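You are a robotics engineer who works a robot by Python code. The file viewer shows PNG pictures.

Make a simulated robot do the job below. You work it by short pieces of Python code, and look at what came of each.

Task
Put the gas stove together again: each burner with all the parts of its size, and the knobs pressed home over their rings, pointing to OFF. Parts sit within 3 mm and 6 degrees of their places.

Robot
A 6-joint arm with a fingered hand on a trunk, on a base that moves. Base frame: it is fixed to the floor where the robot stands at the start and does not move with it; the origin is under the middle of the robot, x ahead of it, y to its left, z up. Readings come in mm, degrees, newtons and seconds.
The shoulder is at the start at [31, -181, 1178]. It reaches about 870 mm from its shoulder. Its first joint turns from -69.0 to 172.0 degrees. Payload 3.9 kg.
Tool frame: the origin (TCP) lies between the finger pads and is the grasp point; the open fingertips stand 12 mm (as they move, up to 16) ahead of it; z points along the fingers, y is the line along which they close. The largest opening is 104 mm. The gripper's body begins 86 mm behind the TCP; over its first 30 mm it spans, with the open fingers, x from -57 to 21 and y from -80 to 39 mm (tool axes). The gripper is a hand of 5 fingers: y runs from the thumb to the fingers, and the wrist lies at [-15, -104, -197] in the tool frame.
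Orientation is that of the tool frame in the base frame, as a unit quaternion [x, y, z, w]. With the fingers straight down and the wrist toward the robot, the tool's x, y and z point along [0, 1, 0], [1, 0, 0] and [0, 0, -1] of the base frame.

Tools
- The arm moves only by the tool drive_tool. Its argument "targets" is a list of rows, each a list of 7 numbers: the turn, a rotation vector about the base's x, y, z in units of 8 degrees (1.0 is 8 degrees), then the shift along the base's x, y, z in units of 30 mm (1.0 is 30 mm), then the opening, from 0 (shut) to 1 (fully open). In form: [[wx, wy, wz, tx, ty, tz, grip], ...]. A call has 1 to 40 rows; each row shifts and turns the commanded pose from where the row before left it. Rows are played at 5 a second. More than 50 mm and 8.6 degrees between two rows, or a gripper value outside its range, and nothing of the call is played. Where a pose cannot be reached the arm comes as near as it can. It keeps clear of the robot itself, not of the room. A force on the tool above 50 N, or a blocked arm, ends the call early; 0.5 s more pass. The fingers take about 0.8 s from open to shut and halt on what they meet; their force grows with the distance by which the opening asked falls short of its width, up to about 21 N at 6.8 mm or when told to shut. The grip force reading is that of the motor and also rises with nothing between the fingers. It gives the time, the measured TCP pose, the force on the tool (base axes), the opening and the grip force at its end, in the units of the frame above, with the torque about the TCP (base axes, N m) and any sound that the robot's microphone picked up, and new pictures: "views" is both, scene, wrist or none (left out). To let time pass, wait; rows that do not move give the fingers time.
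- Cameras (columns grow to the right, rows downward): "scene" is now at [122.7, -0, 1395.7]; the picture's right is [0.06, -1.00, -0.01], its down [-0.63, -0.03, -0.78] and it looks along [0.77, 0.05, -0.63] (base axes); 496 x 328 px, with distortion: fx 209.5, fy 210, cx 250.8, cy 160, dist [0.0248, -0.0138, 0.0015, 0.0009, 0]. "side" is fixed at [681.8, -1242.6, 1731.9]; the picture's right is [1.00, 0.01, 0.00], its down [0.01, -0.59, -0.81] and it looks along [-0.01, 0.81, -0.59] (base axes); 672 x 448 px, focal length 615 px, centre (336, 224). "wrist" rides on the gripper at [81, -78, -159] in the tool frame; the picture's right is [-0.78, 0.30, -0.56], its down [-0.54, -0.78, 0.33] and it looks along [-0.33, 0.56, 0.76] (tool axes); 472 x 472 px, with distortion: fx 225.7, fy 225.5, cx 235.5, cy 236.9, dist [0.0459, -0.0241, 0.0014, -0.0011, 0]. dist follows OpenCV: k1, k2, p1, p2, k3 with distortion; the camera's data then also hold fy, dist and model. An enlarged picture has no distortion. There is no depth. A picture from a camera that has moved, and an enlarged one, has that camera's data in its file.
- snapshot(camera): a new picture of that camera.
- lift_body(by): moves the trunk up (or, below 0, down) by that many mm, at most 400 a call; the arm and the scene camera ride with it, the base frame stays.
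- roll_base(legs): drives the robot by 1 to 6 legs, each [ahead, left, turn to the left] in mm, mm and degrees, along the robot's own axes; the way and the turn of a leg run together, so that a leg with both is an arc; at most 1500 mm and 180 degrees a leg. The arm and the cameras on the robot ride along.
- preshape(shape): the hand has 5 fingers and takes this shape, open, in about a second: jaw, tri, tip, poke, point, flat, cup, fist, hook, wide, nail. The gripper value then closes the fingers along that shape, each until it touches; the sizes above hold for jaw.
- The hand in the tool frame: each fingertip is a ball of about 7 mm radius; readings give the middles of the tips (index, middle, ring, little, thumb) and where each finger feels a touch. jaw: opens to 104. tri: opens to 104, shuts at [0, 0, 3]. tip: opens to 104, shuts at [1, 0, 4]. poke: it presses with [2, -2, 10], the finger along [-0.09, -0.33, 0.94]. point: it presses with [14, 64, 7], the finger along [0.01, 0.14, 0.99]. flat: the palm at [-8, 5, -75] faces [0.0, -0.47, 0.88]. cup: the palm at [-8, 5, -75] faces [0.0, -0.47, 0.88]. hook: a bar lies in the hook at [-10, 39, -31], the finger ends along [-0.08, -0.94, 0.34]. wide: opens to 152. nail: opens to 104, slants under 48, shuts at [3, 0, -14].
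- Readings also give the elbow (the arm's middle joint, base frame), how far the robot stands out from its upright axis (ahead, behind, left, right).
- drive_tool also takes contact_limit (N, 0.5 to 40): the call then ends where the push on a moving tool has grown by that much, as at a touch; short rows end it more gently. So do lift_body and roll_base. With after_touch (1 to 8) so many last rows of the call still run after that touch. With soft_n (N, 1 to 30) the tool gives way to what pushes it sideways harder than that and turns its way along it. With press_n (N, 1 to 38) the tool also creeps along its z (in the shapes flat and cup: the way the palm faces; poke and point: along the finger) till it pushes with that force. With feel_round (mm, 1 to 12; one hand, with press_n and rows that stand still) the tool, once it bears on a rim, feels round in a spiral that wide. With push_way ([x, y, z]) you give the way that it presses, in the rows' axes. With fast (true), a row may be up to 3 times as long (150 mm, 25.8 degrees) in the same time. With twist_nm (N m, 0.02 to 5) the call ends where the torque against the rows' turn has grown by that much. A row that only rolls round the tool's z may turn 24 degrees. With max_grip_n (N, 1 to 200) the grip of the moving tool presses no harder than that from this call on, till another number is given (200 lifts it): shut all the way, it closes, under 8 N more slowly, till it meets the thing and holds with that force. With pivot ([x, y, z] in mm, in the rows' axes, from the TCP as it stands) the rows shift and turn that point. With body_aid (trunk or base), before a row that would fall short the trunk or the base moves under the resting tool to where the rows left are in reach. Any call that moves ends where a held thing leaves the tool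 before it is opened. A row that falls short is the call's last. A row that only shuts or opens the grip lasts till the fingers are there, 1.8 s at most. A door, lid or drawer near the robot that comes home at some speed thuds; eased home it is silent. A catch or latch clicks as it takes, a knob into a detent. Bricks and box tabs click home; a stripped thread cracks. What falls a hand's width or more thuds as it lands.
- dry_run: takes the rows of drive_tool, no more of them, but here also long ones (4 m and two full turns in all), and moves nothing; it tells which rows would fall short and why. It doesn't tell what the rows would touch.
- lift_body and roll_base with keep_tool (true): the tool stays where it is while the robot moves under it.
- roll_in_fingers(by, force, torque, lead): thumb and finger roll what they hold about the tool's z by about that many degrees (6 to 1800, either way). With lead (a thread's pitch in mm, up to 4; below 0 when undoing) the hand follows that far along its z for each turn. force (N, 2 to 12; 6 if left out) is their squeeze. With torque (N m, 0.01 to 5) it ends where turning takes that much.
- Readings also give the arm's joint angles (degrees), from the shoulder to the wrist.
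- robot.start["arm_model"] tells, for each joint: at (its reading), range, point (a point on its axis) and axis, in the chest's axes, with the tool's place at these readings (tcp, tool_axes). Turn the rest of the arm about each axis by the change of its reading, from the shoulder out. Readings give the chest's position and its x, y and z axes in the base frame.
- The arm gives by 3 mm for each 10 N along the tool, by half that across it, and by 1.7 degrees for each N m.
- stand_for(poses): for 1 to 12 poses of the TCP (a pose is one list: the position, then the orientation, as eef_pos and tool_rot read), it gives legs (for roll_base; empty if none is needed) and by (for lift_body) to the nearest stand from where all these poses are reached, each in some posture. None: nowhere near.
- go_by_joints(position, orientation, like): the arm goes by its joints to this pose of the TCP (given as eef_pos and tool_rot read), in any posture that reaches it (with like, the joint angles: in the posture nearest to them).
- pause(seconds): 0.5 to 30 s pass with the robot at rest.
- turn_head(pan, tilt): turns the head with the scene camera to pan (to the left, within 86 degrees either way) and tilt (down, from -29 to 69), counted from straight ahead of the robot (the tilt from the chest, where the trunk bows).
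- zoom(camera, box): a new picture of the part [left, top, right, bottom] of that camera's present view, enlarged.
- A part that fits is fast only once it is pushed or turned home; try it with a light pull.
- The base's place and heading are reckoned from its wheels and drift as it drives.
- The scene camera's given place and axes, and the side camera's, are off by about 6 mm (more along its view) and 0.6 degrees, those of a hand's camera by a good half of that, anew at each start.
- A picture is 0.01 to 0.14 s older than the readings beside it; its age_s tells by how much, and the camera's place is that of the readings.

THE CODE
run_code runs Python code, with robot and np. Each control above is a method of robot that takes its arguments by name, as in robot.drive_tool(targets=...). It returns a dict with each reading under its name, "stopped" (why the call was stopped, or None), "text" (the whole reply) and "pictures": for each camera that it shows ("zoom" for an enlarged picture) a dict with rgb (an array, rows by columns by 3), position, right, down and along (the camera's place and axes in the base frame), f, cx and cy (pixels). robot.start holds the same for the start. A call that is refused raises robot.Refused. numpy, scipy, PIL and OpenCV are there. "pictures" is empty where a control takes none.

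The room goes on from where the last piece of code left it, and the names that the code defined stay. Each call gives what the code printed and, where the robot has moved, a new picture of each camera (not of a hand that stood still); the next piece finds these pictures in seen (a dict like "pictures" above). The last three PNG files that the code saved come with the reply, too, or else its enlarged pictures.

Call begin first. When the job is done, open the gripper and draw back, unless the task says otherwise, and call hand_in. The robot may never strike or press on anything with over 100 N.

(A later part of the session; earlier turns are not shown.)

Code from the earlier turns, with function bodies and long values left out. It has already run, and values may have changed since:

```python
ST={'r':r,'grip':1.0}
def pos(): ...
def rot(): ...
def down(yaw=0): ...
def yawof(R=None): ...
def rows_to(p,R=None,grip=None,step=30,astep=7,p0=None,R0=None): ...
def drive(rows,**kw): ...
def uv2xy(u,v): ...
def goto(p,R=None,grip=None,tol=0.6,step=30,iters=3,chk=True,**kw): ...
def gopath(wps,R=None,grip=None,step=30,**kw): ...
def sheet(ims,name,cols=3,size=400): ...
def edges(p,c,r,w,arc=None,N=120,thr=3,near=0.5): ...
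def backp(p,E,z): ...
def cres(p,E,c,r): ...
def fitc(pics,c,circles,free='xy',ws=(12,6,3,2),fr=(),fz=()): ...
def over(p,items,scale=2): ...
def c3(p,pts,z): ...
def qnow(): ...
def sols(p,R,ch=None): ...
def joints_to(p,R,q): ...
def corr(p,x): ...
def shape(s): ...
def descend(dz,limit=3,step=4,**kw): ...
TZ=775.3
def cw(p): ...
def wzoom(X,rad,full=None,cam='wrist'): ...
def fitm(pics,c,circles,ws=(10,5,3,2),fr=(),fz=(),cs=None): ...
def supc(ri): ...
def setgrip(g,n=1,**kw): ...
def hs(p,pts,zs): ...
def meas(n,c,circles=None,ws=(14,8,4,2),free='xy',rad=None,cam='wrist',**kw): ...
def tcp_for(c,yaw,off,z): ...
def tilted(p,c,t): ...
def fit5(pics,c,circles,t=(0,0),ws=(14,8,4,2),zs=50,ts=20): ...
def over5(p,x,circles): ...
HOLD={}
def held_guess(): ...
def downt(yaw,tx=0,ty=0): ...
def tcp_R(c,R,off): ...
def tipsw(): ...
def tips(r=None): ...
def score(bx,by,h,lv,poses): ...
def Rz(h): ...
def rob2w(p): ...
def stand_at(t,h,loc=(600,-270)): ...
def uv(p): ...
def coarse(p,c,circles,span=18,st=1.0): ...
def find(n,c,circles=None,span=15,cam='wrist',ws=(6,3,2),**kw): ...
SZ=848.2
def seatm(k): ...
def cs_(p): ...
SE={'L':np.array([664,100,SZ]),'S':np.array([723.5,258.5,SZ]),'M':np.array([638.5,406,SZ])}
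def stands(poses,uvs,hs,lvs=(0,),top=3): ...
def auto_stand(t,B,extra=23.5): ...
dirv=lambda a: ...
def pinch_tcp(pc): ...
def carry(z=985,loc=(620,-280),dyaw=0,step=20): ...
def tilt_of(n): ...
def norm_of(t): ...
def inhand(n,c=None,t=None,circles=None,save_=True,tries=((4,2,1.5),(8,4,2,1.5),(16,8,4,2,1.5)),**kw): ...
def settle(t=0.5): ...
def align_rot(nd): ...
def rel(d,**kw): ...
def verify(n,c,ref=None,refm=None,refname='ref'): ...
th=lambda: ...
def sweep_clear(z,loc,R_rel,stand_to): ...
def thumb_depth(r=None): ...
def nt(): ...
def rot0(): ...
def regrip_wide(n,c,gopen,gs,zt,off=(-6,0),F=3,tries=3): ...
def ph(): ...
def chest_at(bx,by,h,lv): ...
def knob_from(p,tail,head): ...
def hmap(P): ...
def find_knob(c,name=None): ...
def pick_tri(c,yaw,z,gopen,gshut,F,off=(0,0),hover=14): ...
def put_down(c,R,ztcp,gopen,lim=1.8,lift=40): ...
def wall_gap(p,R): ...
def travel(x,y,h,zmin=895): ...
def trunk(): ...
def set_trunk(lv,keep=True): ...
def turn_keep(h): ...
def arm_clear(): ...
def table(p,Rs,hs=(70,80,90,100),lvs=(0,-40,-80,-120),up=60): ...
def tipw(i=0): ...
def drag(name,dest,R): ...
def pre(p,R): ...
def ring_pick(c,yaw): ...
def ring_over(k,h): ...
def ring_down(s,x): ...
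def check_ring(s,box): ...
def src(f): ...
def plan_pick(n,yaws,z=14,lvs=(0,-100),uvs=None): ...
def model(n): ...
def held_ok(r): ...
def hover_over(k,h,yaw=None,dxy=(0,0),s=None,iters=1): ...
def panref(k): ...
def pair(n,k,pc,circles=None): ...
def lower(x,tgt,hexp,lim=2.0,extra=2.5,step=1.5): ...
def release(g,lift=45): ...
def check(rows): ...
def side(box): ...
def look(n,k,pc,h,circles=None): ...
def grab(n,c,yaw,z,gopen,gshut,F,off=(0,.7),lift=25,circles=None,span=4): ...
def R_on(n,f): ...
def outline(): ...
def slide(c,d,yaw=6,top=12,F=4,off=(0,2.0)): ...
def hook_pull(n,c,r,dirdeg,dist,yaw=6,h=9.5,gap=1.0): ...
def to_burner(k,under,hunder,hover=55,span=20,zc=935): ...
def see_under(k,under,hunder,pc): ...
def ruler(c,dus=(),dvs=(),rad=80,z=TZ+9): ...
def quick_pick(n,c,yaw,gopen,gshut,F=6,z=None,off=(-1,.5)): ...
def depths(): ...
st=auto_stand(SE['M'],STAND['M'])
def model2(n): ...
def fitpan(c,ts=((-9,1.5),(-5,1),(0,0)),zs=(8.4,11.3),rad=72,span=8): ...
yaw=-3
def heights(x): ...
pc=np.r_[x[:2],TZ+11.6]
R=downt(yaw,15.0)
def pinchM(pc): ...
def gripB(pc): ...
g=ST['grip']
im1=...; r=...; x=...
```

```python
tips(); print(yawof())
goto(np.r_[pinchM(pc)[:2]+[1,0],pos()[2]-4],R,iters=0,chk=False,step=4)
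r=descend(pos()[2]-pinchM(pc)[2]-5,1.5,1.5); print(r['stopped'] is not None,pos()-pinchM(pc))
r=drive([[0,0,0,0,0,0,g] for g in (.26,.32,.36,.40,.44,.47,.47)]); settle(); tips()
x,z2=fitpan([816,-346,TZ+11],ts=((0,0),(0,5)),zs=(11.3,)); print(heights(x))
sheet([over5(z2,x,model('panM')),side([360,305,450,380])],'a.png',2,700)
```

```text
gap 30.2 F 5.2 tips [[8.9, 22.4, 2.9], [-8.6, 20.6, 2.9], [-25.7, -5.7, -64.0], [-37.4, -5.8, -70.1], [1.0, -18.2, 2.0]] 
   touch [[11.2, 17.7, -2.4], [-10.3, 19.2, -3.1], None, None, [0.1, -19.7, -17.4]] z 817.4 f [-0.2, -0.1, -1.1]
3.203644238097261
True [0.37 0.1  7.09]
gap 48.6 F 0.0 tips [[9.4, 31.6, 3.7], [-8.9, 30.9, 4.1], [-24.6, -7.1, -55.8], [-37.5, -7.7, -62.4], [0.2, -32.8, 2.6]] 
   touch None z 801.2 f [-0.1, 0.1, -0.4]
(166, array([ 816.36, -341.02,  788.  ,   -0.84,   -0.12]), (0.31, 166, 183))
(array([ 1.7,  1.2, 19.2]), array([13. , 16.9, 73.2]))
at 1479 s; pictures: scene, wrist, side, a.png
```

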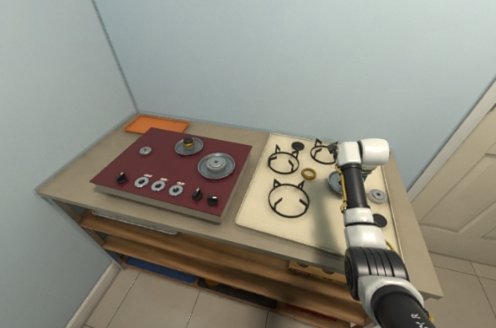

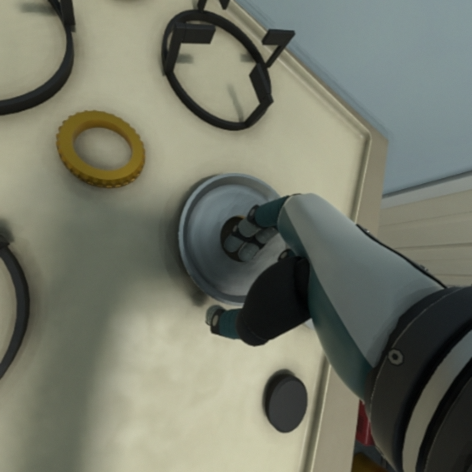

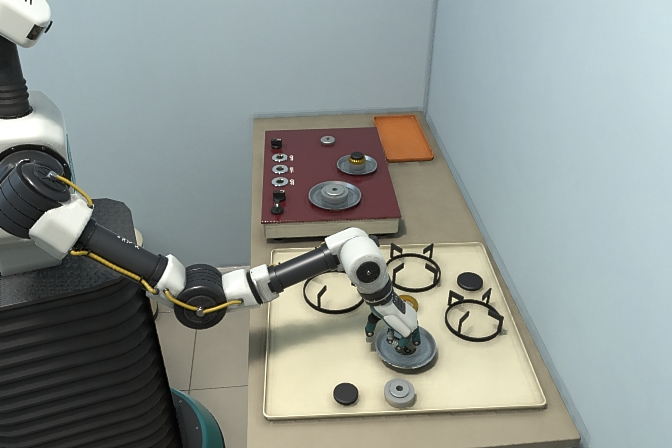

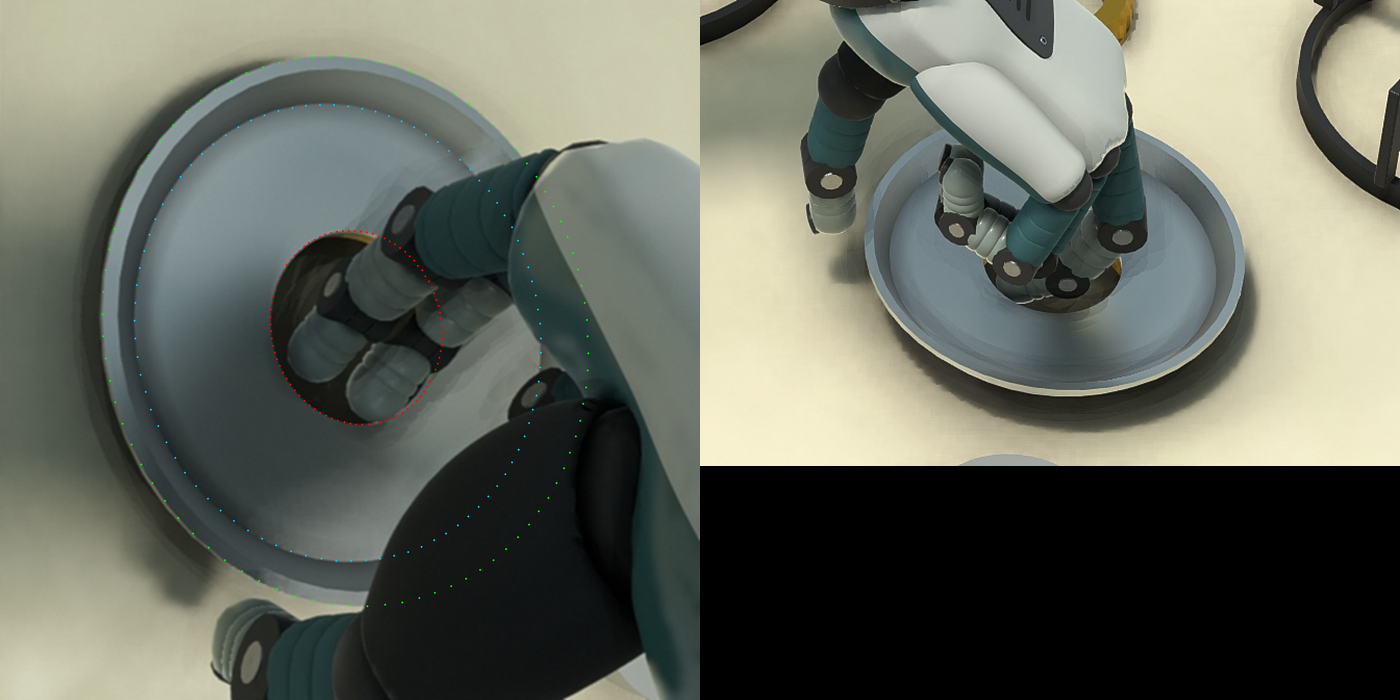

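```python
pc=np.r_[x[:2],TZ+11.6]; R=downt(yaw,12.8)
def pinchM(pc): return pc-41.0*dirv(yaw)+[0,0,4.75]-R.apply([0,-.3,3.3])
def mdepth(n=3):
    D=[]
    for i in range(n):
        settle(.5); t=ST['r'].get('touch') or [None]*5; D.append([np.nan if t[j] is None else t[j][2] for j in (0,1,4)])
    return (np.array([3.9,3.9,2.8])-np.mean(D,0)).round(1)
x,im1=gripB(pc); print('mean depths',mdepth(2))
r=drive([[0,0,0,0,0,1.6/30,ST['grip']]]*6); print('lifted',mdepth(3),ST['r']['mean force'],ST['r']['finger_gap']); x,off,im1=inhand('panM',zs=1.5,ts=5); print(heights(x),HOLD['n'])
sheet([im1,side([360,305,450,380])],'a.png',2,700)
```

```text
panM in hand: at [ 815.7  -341.79  786.99] tilt [-0.09 -0.16] tool off [ 0.07 41.69  6.93] (0.27, 150, 152)
None [0.88 0.5  1.8 ]
panM in hand: at [ 816.57 -340.29  786.87] tilt [-0.04 -0.84] tool off [ 0.28 41.36  0.62] (0.31, 132, 132)
(array([-0.7, -0.9, 15.5]), array([13.7, 14.3, 72.6])) [ 0.28 41.36  0.62]
gap 48.6 F 0.1 tips [[9.4, 31.6, 3.7], [-8.9, 30.9, 4.1], [-24.6, -7.1, -55.8], [-37.5, -7.7, -62.4], [0.2, -32.8, 2.6]] 
   touch None z 796.6 f [0.6, -0.8, -0.3]
gap 39.2 F 4.6 tips [[8.8, 27.1, 4.1], [-8.7, 26.0, 3.5], [-24.9, -5.1, -63.9], [-36.5, -7.5, -69.1], [0.3, -25.0, 3.1]] 
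   touch [[11.8, 22.8, 4.5], [-10.6, 22.0, 4.9], None, None, [0.8, -20.9, 3.6]] z 796.6 f [0.5, -1.3, 1.0]
[0.41, -0.73, 0.32]
panM in hand: at [ 815.98 -341.55  786.97] tilt [-0.02 -0.51] tool off [-0.91 40.74  0.72] (0.25, 114, 114)
(array([-0.2,  0.7, 12.7]), array([17.1, 16.9, 64.6])) [-0.4, -1.4, None, None, -0.5]
mean depths [-1.3 -0.8 -0.9]
lifted [-0.2 -0.9 -0.9] [-0.3, -0.12, -0.73] 39.1
panM in hand: at [ 813.86 -340.89  796.26] tilt [-0.18  0.77] tool off [ 1.67 40.43  0.88] (0.31, 134, 134)
(array([-0.3,  0.4, 12. ]), array([15.5, 18. , 65.1])) [ 0.   -0.21 -0.98]
at 1491 s; pictures: scene, wrist, side, a.png
```

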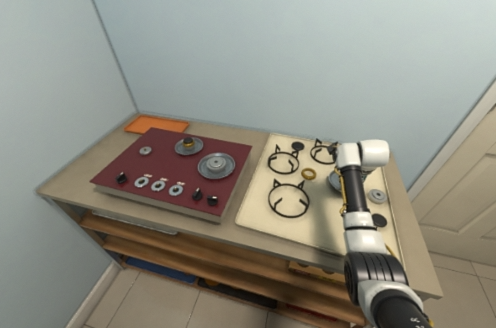

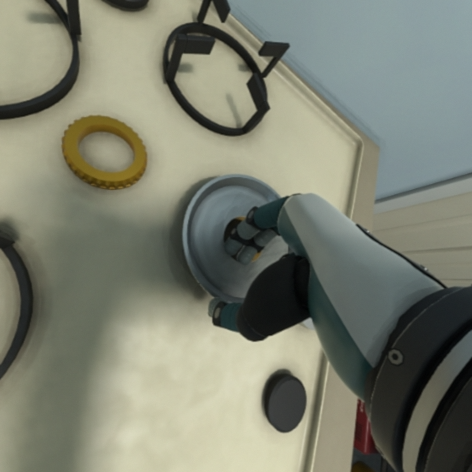

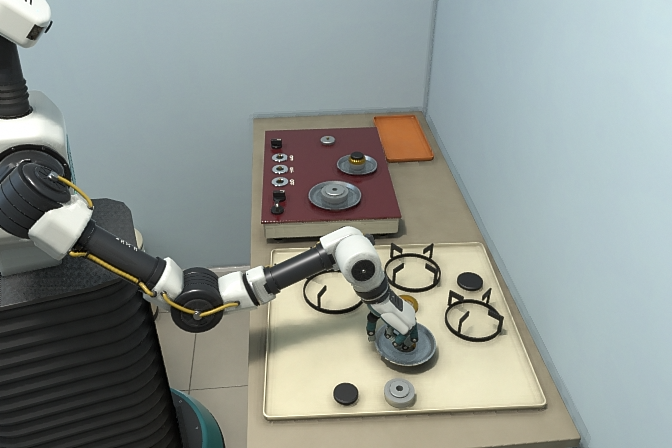

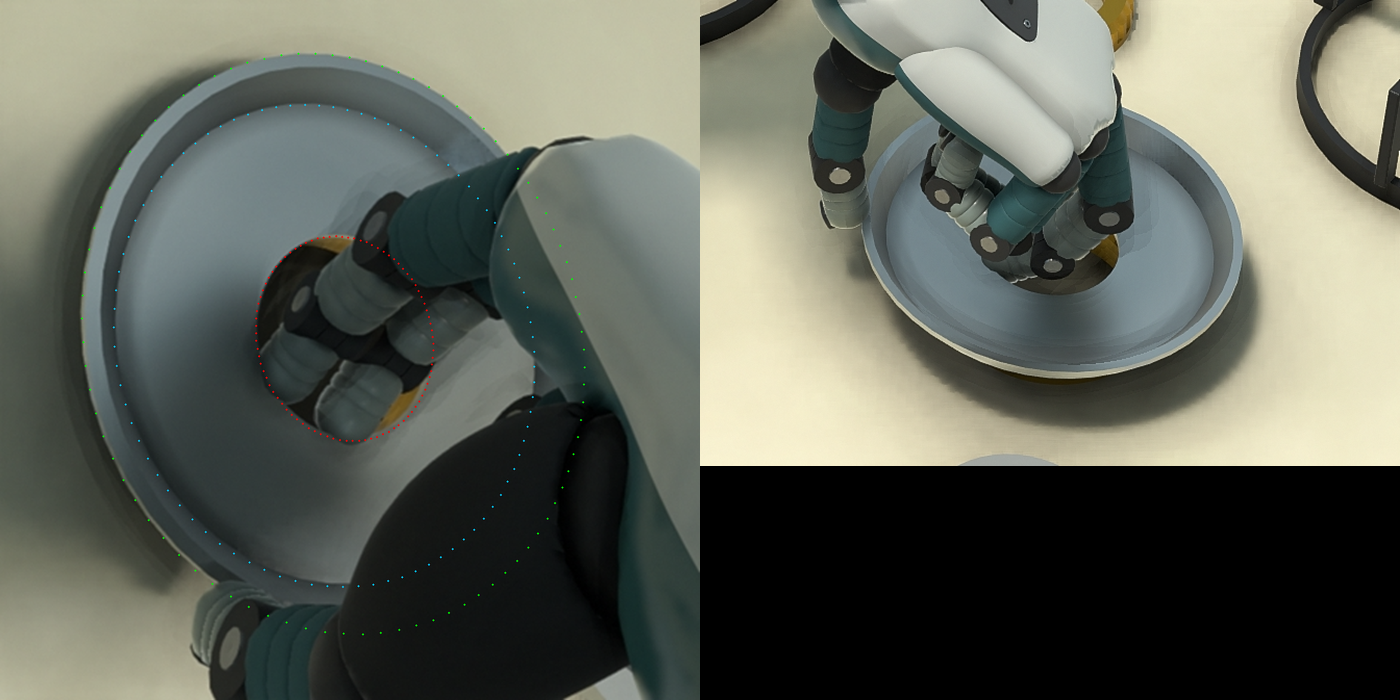

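```python
def letgo():
    r=descend(13,1.5,1.5); r=drive([[0,0,0,0,0,0,g] for g in (.38,.42,.46,.46,.46)]); settle()
letgo(); x,z2=fitpan([815,-342,TZ+11],ts=((0,0),),zs=(11.3,)); pc=np.r_[x[:2],TZ+11.6]
tgt=pinchM(pc); drive(rows_to(tgt+[0,0,.5],R)); 
for i in range(6):
    settle(); e=tgt-pos(); print(e.round(1))
    if abs(e[2])<.35 and np.linalg.norm(e[:2])<1.2: break
    rel(e*.7)
x,off,im1=inhand('panM',pc,zs=.3,ts=.5); print(heights(x))
r=drive([[0,0,0,0,0,0,g] for g in (.43,.40,.37,.33,.28,.2,.2,.2)],max_grip_n=5); print('closed',mdepth(2),pos()-tgt,ST['r']['mean force'],ST['r']['finger_gap'])
x,off,im1=inhand('panM',pc,zs=.3,ts=.5); print(heights(x))
```

```text
(135, array([ 815.58, -341.78,  786.55,   -0.63,   -1.05]), (0.43, 135, 167))
[ 0.9  2.  -0.1]
[-0.9 -1.4  1.7]
[-0.3 -0.5 -0.6]
[-1.2 -1.4 -0.8]
[1.2 0.8 1.1]
[-0.   0.1 -1.5]
panM in hand: at [ 815.33 -341.59  786.83] tilt [-0.03  0.17] tool off [ 0.19 40.78  0.48] (0.24, 146, 146)
(array([-1.3, -1.1, 13.5]), array([14.2, 13.1, 71.7]))
closed [-0.3  0.7  0.6] [ 0.04 -0.21  1.4 ] [-0.03, -0.36, -0.26] 40.0
panM in hand: at [ 814.92 -341.09  786.94] tilt [-0.05 -0.18] tool off [ 0.76 40.31  0.32] (0.3, 138, 138)
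(array([-0.7, -0.8, 12.7]), array([14.8, 15.7, 65.9]))
at 1506 s; pictures: scene, wrist, side, 2395_zoom.png, 2410_zoom.png, 2415_zoom.png
```

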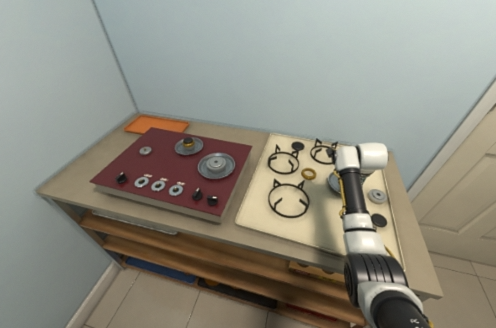

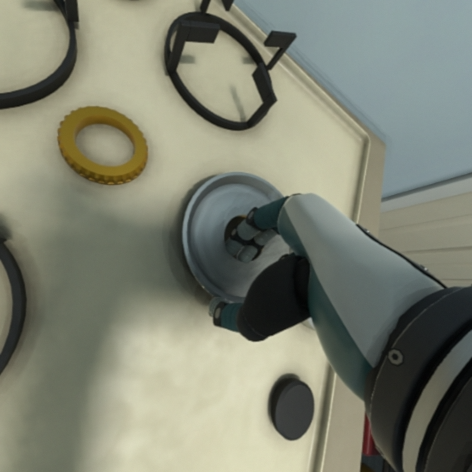

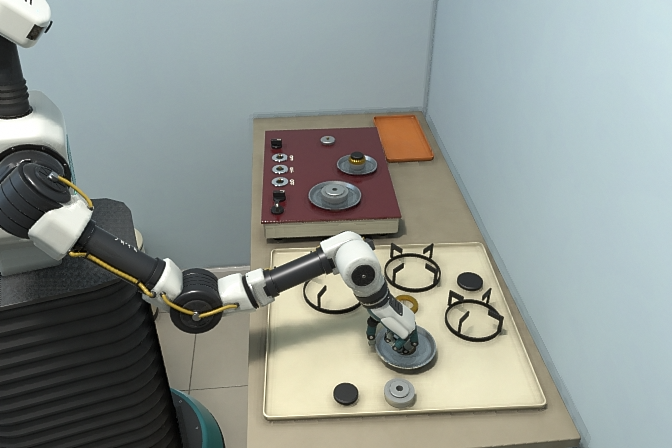

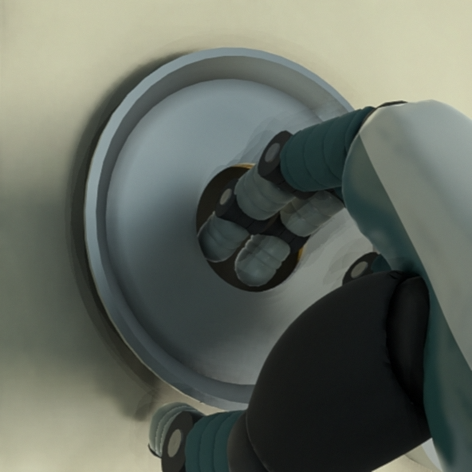

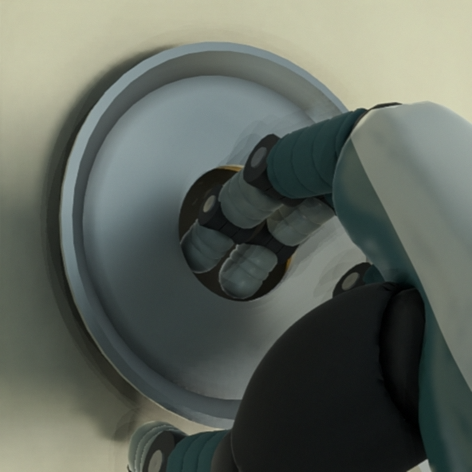

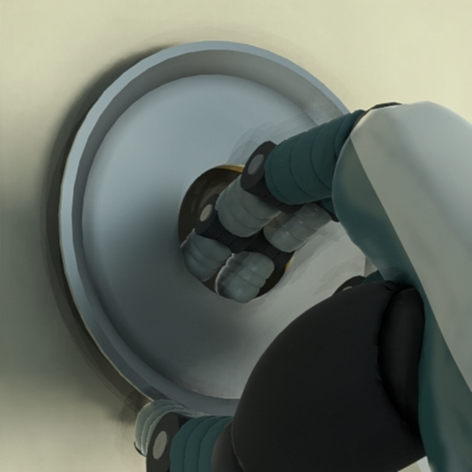

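```python
r=drive([[0,0,0,0,0,1.6/30,ST['grip']]]*6); print('lifted',mdepth(3),ST['r']['mean force'],ST['r']['finger_gap']); x,off,im1=inhand('panM',zs=1.5,ts=5); print(heights(x),HOLD['n'])
g=ST['grip']
r=drive([[0,0,0,0,0,.4,g],[0,0,.6,0,0,0,g],[0,0,.6,0,0,0,g],[0,0,-.6,0,0,0,g],[0,0,-.6,0,0,0,g],[0,0,0,.3,.3,-.2,g],[0,0,0,-.3,-.3,-.2,g]])
print('shaken',mdepth(3),ST['r']['finger_gap']); x,off,im1=inhand('panM',zs=1.5,ts=5); print(heights(x),HOLD['n'])
sheet([im1,side([360,305,450,380])],'a.png',2,700)
```

```text
lifted [-0.3 -1.1  0.8] [0.08, -0.64, -0.52] 39.1
panM in hand: at [ 815.32 -341.85  794.11] tilt [0.9  2.64] tool off [ 1.82 40.57  0.44] (0.26, 130, 131)
(array([-1.3, -1.3,  9.5]), array([14.5, 16.7, 65.6])) [-0.01 -0.17 -0.98]
shaken [-1.1  0.2  0.6] 39.3
panM in hand: at [ 814.   -342.6   794.21] tilt [-2.11  3.69] tool off [ 0.77 39.78  0.9 ] (0.27, 132, 132)
(array([-0.9, -0.3,  9.2]), array([15.6, 15.8, 64.8])) [ 0.04 -0.17 -0.99]
at 1512 s; pictures: scene, wrist, side, a.png
```

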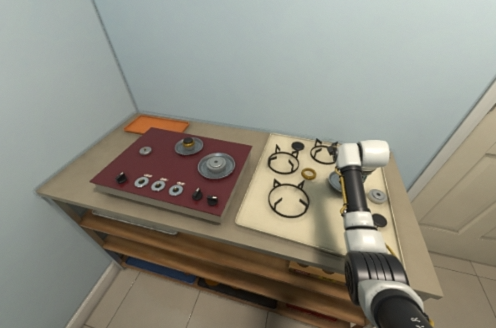

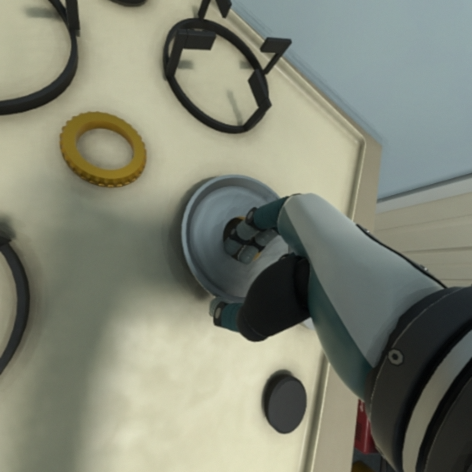

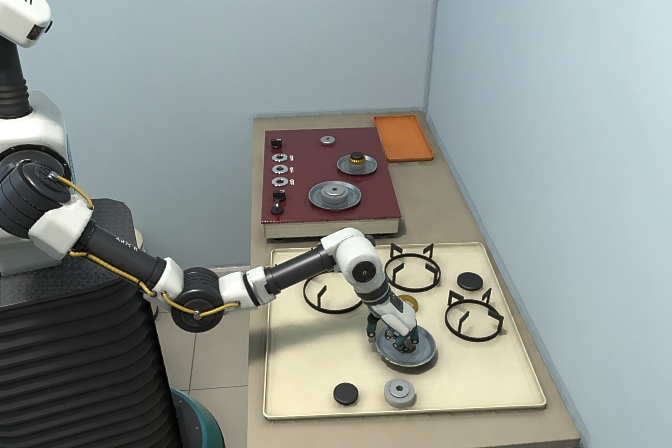

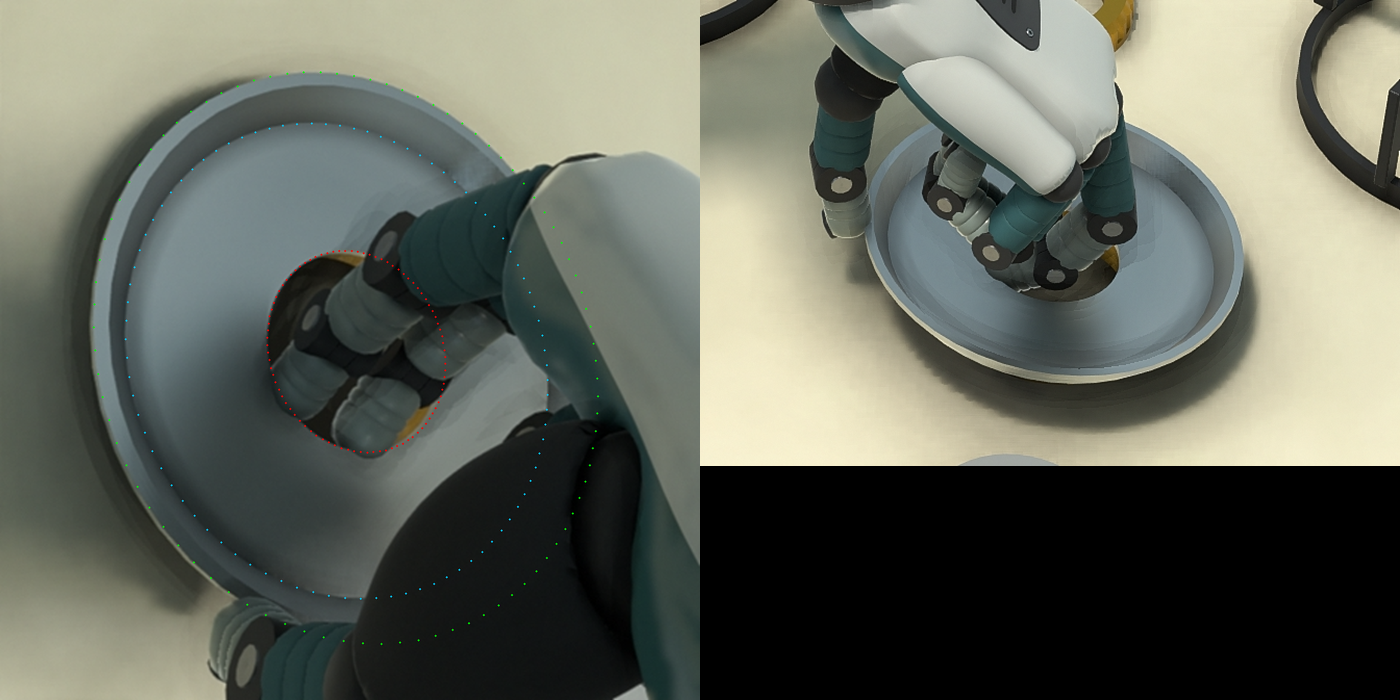

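```python
letgo(); x,z2=fitpan([815,-342,TZ+11],ts=((0,0),),zs=(11.3,)); pc=np.r_[x[:2],TZ+11.6]
R=downt(yaw,13.3); tgt=pinchM(pc)+[0,0,-.3]; drive(rows_to(tgt,R))
for i in range(5):
    settle(); x,off,im1=inhand('panM',pc,zs=.3,ts=.5); print(heights(x),pos()-tgt)
    r=drive([[0,0,0,0,0,0,g] for g in (.43,.40,.37,.33,.28,.2,.2,.2)],max_grip_n=5); D=mdepth(3); print('closed',D,ST['r']['mean force'],ST['r']['finger_gap'])
    m=np.nanmean(D[:2])
    if .8<=m<=1.9 and np.nanmax(D[:2])<2.5 and -1.2<D[2]<1.6: print('good'); break
    drive([[0,0,0,0,0,0,g] for g in (.38,.42,.46,.46,.46)]); rel([0,0,float(np.clip((m-1.3)*.6,-1,1))])
x,off,im1=inhand('panM',pc,zs=.3,ts=.5); print(heights(x)); sheet([im1],'a.png',1,500)
```

```text
(135, array([ 816.24, -341.41,  787.07,   -0.02,   -1.43]), (0.31, 135, 155))
panM in hand: at [ 816.18 -341.4   786.97] tilt [-0.02 -0.27] tool off [-1.1  41.1  -1.74] (0.39, 98, 101)
(array([-3. , -3.8, 12.5]), array([14.6, 13.5, 72. ])) [-0.44  1.32  0.21]
closed [1.6 2.1 0.6] [0.08, -0.11, -0.16] 39.8
good
panM in hand: at [ 816.65 -341.12  786.94] tilt [ 0.  -0.2] tool off [-0.89 41.61 -2.03] (0.34, 101, 101)
(array([-2.6, -1.8, 11.7]), array([17.6, 17.2, 68. ]))
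at 1521 s; pictures: scene, wrist, side, a.png
```

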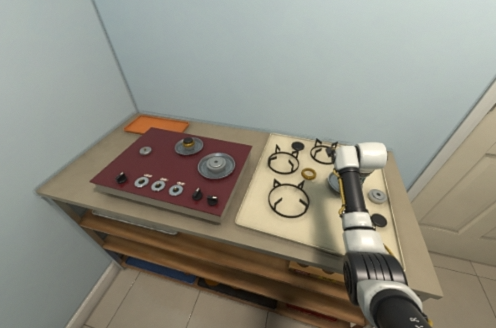

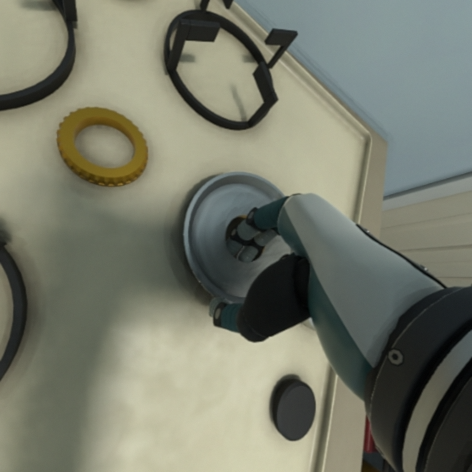

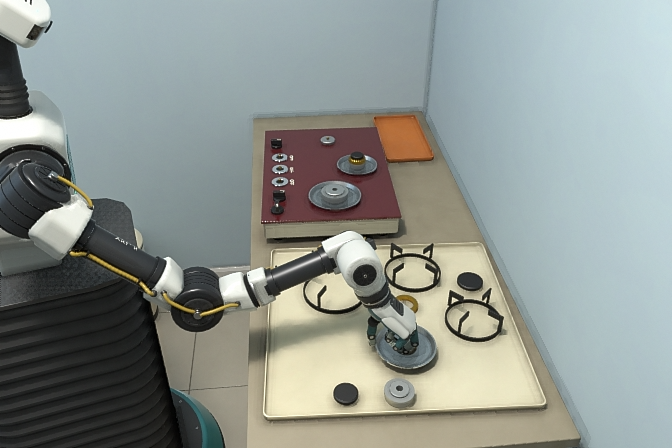

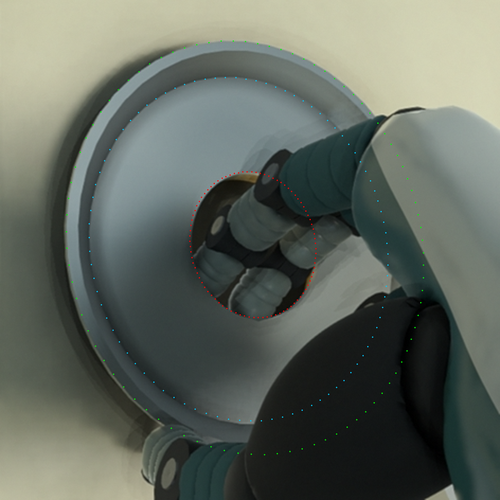

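```python
r=drive([[0,0,0,0,0,1.6/30,ST['grip']]]*6); D=mdepth(3); print('lifted',D,ST['r']['mean force'],ST['r']['finger_gap']); x,off,im1=inhand('panM',zs=1.5,ts=5); print(heights(x),HOLD['n'])
go=-0.2<np.nanmean(D[:2])<2.3 and nt()>=3 and -1.5<D[2]<1.8
if go:
    R=rot(); q=rob2w([655,-290,922])-R.apply(HOLD['off'])
    gopath([(pos()+[0,0,60],R),(q,R)],iters=0,step=16); print(depths())
    travel(*st); print(depths(),ST['r']['time_s'])
    R=rot(); q=SE['M']+[-2,12,42]-R.apply(HOLD['off']); goto(q,R,iters=0,step=16); settle(); print(depths())
    JET=[[3.6,15],[20,9],[22,7,(-80,80)]]
    x,off,im2=inhand('panM',zs=1,ts=3); z=wzoom(SE['M']+[-2,12,8],60); print(heights(x))
    sheet([z,im2,side([300,105,370,160])],'a.png',3,560)
```

```text
lifted [1.2 1.  1.7] [0.0, -0.22, -0.83] 39.8
panM in hand: at [ 815.69 -341.79  796.02] tilt [-0.69  1.05] tool off [-0.03 40.39 -1.93] (0.28, 138, 138)
(array([-3. , -2.4, 10.1]), array([16.1, 16.5, 67. ])) [ 0.01 -0.21 -0.98]
[1.3, -0.1, None, None, 1.7]
base [ 94.1 -47.3  62.9]
[0.9, -0.1, None, None, 1.3] 1531.1
[1.0, 0.3, None, None, 1.2]
panM in hand: at [637.16 421.14 890.57] tilt [0.28 2.63] tool off [ 0.54 41.67 -1.73] (0.23, 149, 156)
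(array([-2.9, -2. ,  9.4]), array([18.2, 18. , 68.3]))
at 1533 s; pictures: scene, wrist, side, a.png
```

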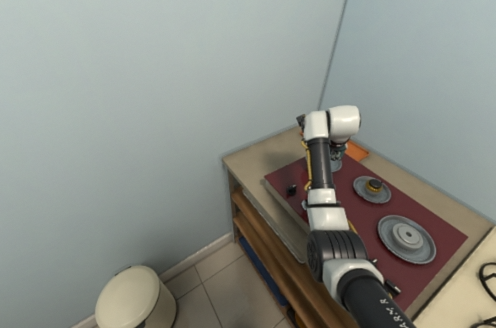

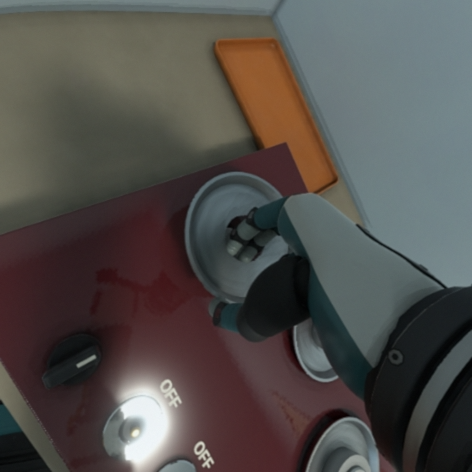

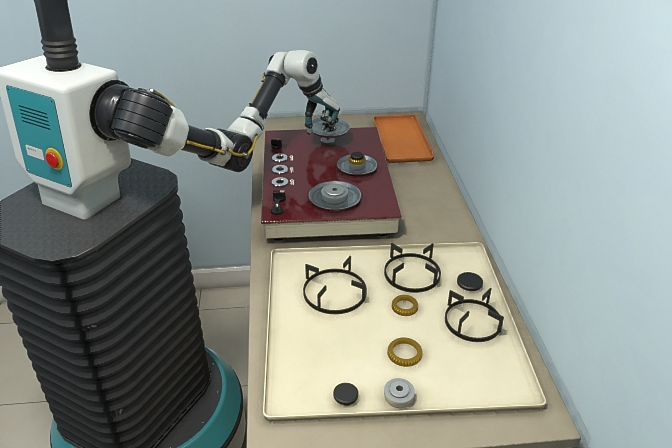

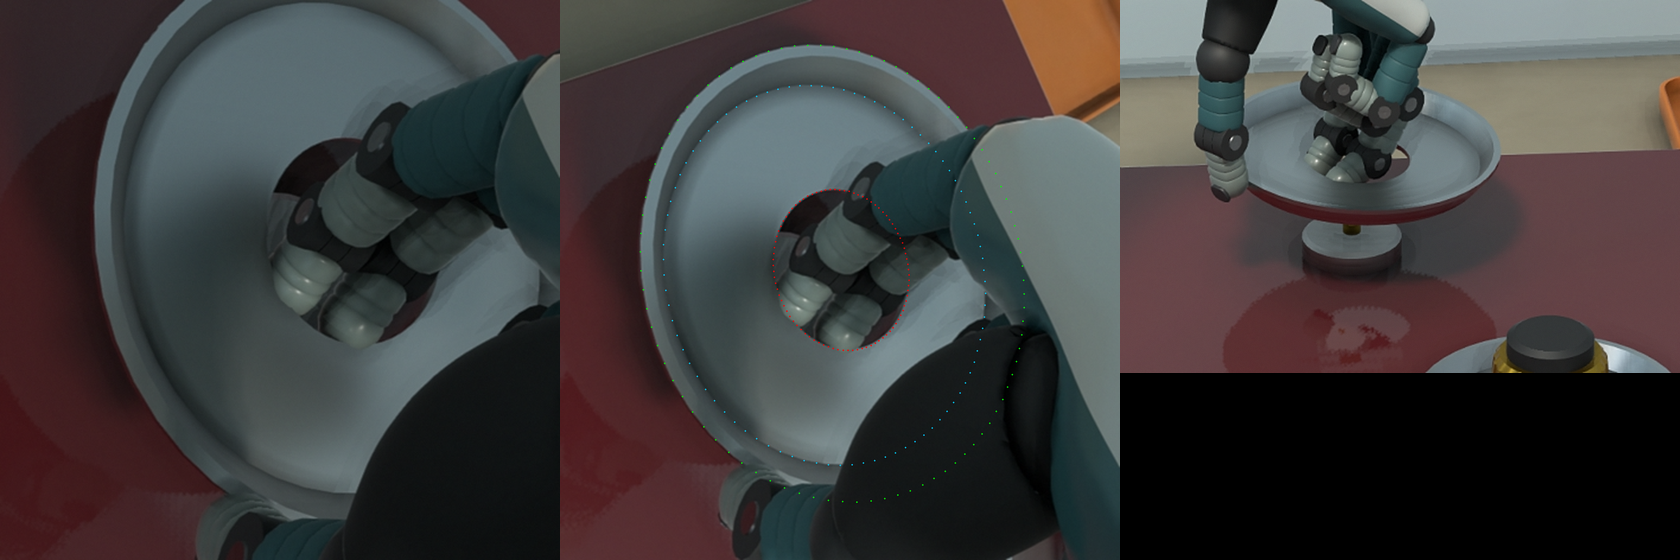

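```python
d=rot().apply([-50,25,0]); d[2]=8; rel(d,step=16); settle(); print(depths())
JM=[[3.5,15],[20,9],[22,7,(-80,80)]]
sM,im1=find('seatM',SE['M']+[-4,12,0],JM,span=12,ws=(4,2,1.5))
yw=yawof(); nd=np.array([0,0,np.cos(np.radians(10))])+np.sin(np.radians(10))*dirv(yw)
R=align_rot(nd); tgt=sM+1.0*dirv(yw)
gopath([(tgt+[0,0,40]-R.apply(HOLD['off']),R),(tgt+[0,0,24]-R.apply(HOLD['off']),R)],iters=0,step=14); settle(); print(depths())
x,off,im2=inhand('panM',zs=1,ts=3); print(x[:3]-tgt,heights(x))
zz=wzoom(sM+[0,0,10],32)
sheet([im1,over(zz,[(sM,JM)]),side([300,115,360,160])],'a.png',3,560)
```

```text
[1.0, 1.3, None, None, 0.7]
seatM at [635.65 417.09 848.2 ] moved [ 1.15 -0.91] (0.28, 128, 128) 
[0.2, 0.5, None, None, 0.7]
panM in hand: at [636.3  418.27 873.71] tilt [-6.61  6.58] tool off [ 0.74 41.3  -1.61] (0.24, 145, 145)
[-0.15  0.58 25.51] (array([-2.5, -1.7,  9.5]), array([17.9, 18.1, 67. ]))
at 1537 s; pictures: scene, wrist, side, a.png
```

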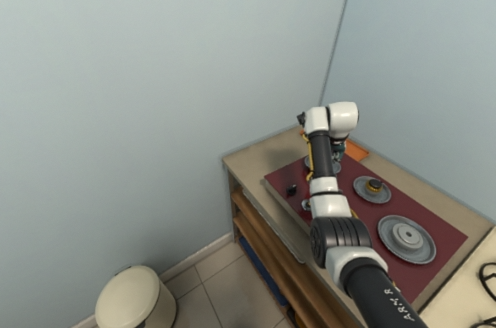

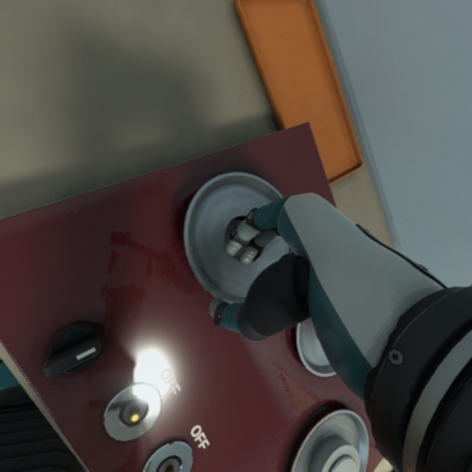

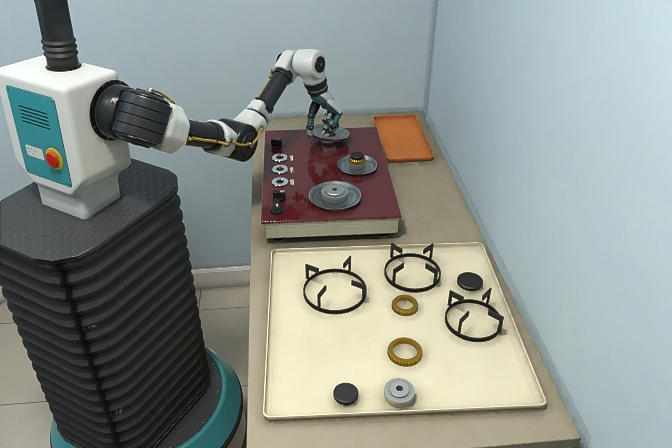

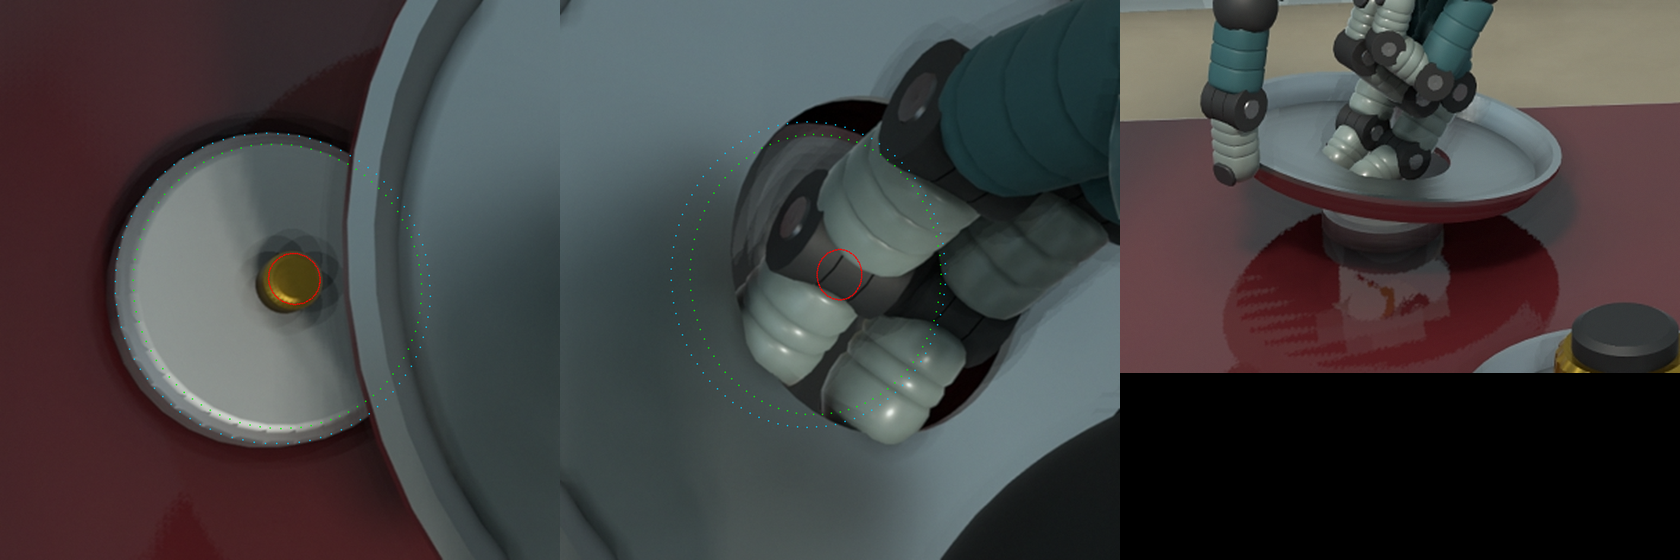

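```python
z0=pos()[2]-(x[2]-SZ)
r=rel([-.8,-.4,-3]); r=descend(12,1.5,1.5); print('pan centre over stove',pos()[2]-z0,r['stopped'] is not None); tips()
x,off,im2=inhand('panM',zs=1,ts=3); e=tgt-x[:3]; print(e)
if np.linalg.norm(e[:2])>1.0: rel([e[0]*.6,e[1]*.6,.3])
r=drive([[0,0,0,0,0,0,g] for g in (.38,.43,.48,.48,.48)]); print(r['text'][-200:]); tips()
rel([0,0,30],step=6); goto(sM+[15,-10,85],down(yw+5),iters=1); settle()
ims=verify('panM',sM,sM,JM[1:]); sheet([ims[0],side([298,118,358,160])],'a.png',2,672)
```

```text
pan centre over stove 17.608249489112268 True
gap 38.1 F 5.0 tips [[9.4, 26.5, 4.0], [-8.7, 26.6, 3.8], [-24.6, -5.1, -64.4], [-36.7, -6.8, -69.6], [1.2, -25.5, 3.0]] 
   touch [[10.2, 22.8, 5.2], [-11.2, 23.0, 2.2], None, None, [1.4, -21.1, 1.8]] z 879.3 f [-0.9, 0.8, 0.9]
panM in hand: at [635.22 417.01 865.81] tilt [-6.47  6.41] tool off [-0.18 41.85 -1.79] (0.24, 148, 148)
[  1.23   0.69 -17.61]
90.0, 319.0, 284.0, 326.0]
chest position: [96.4, -51.4, 1178.0]
chest axes: [[0.4553, 0.8864, -0.0836], [-0.8895, 0.457, 0.0019], [0.0399, 0.0735, 0.9965]]
head pan, tilt: [0.0, 38.1]
stops so far: 2
gap 50.7 F 0.0 tips [[9.4, 32.0, 3.5], [-9.1, 34.3, 4.0], [-24.9, -9.0, -55.8], [-36.5, -7.5, -62.0], [-0.4, -33.6, 3.2]] 
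   touch [[11.7, 34.2, 12.2], [-4.4, 41.8, 2.1], None, None, None] z 881.5 f [0.0, -2.5, 4.4]
panM in hand: at [635.19 415.26 849.07] tilt [-0.05 -0.47] tool off [17.11 -5.64 83.56] (0.24, 245, 245)
   height over nominal 0.9
ref at [634.82 415.83 848.2 ] moved [-0.84 -1.26] (0.58, 93, 119) 
panM at [635.36 415.35 848.2 ] moved [-0.3  -1.74] (0.67, 158, 241) 
   OFFSET [ 0.54 -0.48]
at 1546 s; pictures: scene, wrist, side, a.png
```

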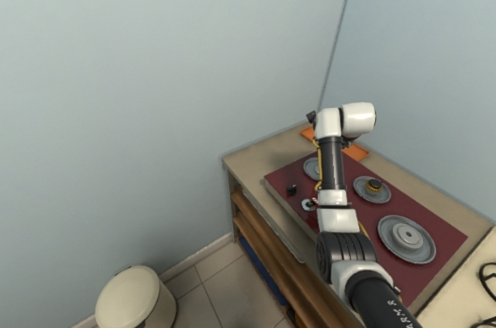

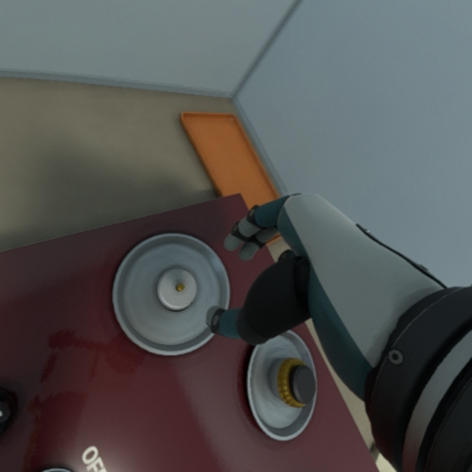

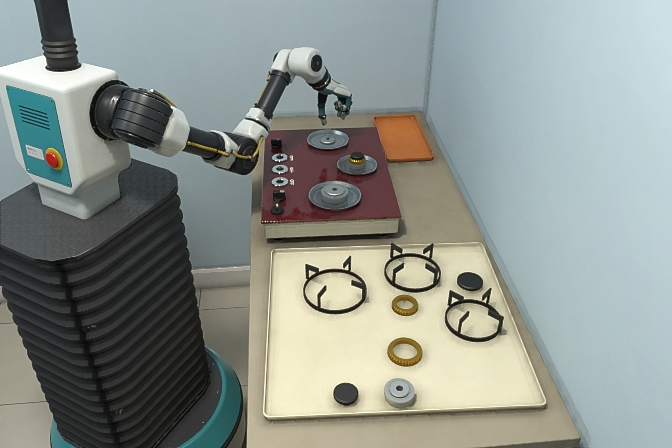

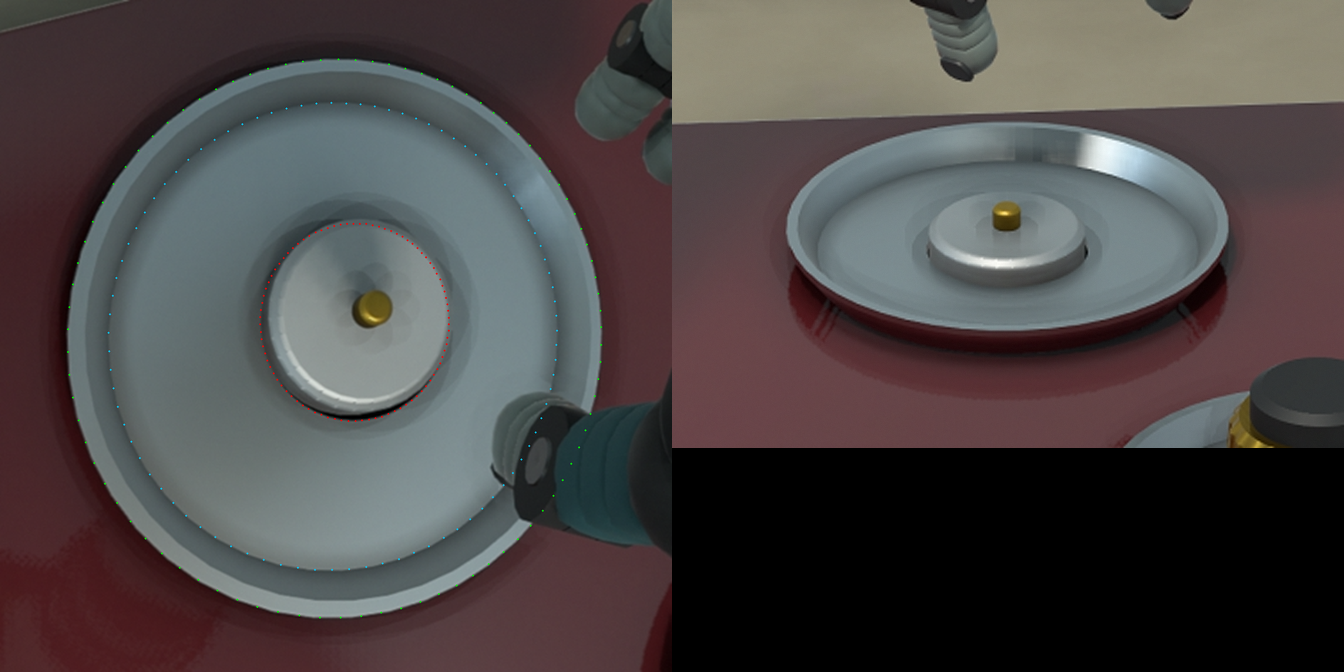

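```python
carry(z=985); setgrip(.78,2)
b=uv2xy(70,-260); travel(b[0],b[1],20); yaw=10
cr=np.array([816,-343,TZ]); hm=np.array([799,-455,TZ])
goto(hm+[0,0,80],down(yaw),iters=1); settle(); hm,im1=find('headM',hm,span=14)
goto(cr+[0,0,80],down(yaw),iters=1); settle(); cr,im2=find('crL',cr,span=14); hm2,im3=find('headM',hm,span=5)
print(hm-cr,pre(hm+[0,0,30],down(yaw)),pre(cr+[0,0,10],down(yaw))); sheet([im1,im2,im3],'a.png',3,500)
```

```text
base [ 101.9 -240.2   20.8]
headM at [ 796.35 -454.01  775.3 ] moved [-2.65  0.99] (0.24, 317, 318) 
crL at [ 812.88 -342.82  775.3 ] moved [-3.12  0.18] (0.56, 203, 243) 
headM at [ 795.14 -454.8   775.3 ] moved [-1.21 -0.79] (0.25, 331, 333) 
[ -16.53 -111.19    0.  ] (0.0, 44, 83, array([ 392., -499.,  928.]), 240) (0.0, 36, 70, array([ 408., -397.,  920.]), 211)
at 1558 s; pictures: scene, wrist, side, a.png
```

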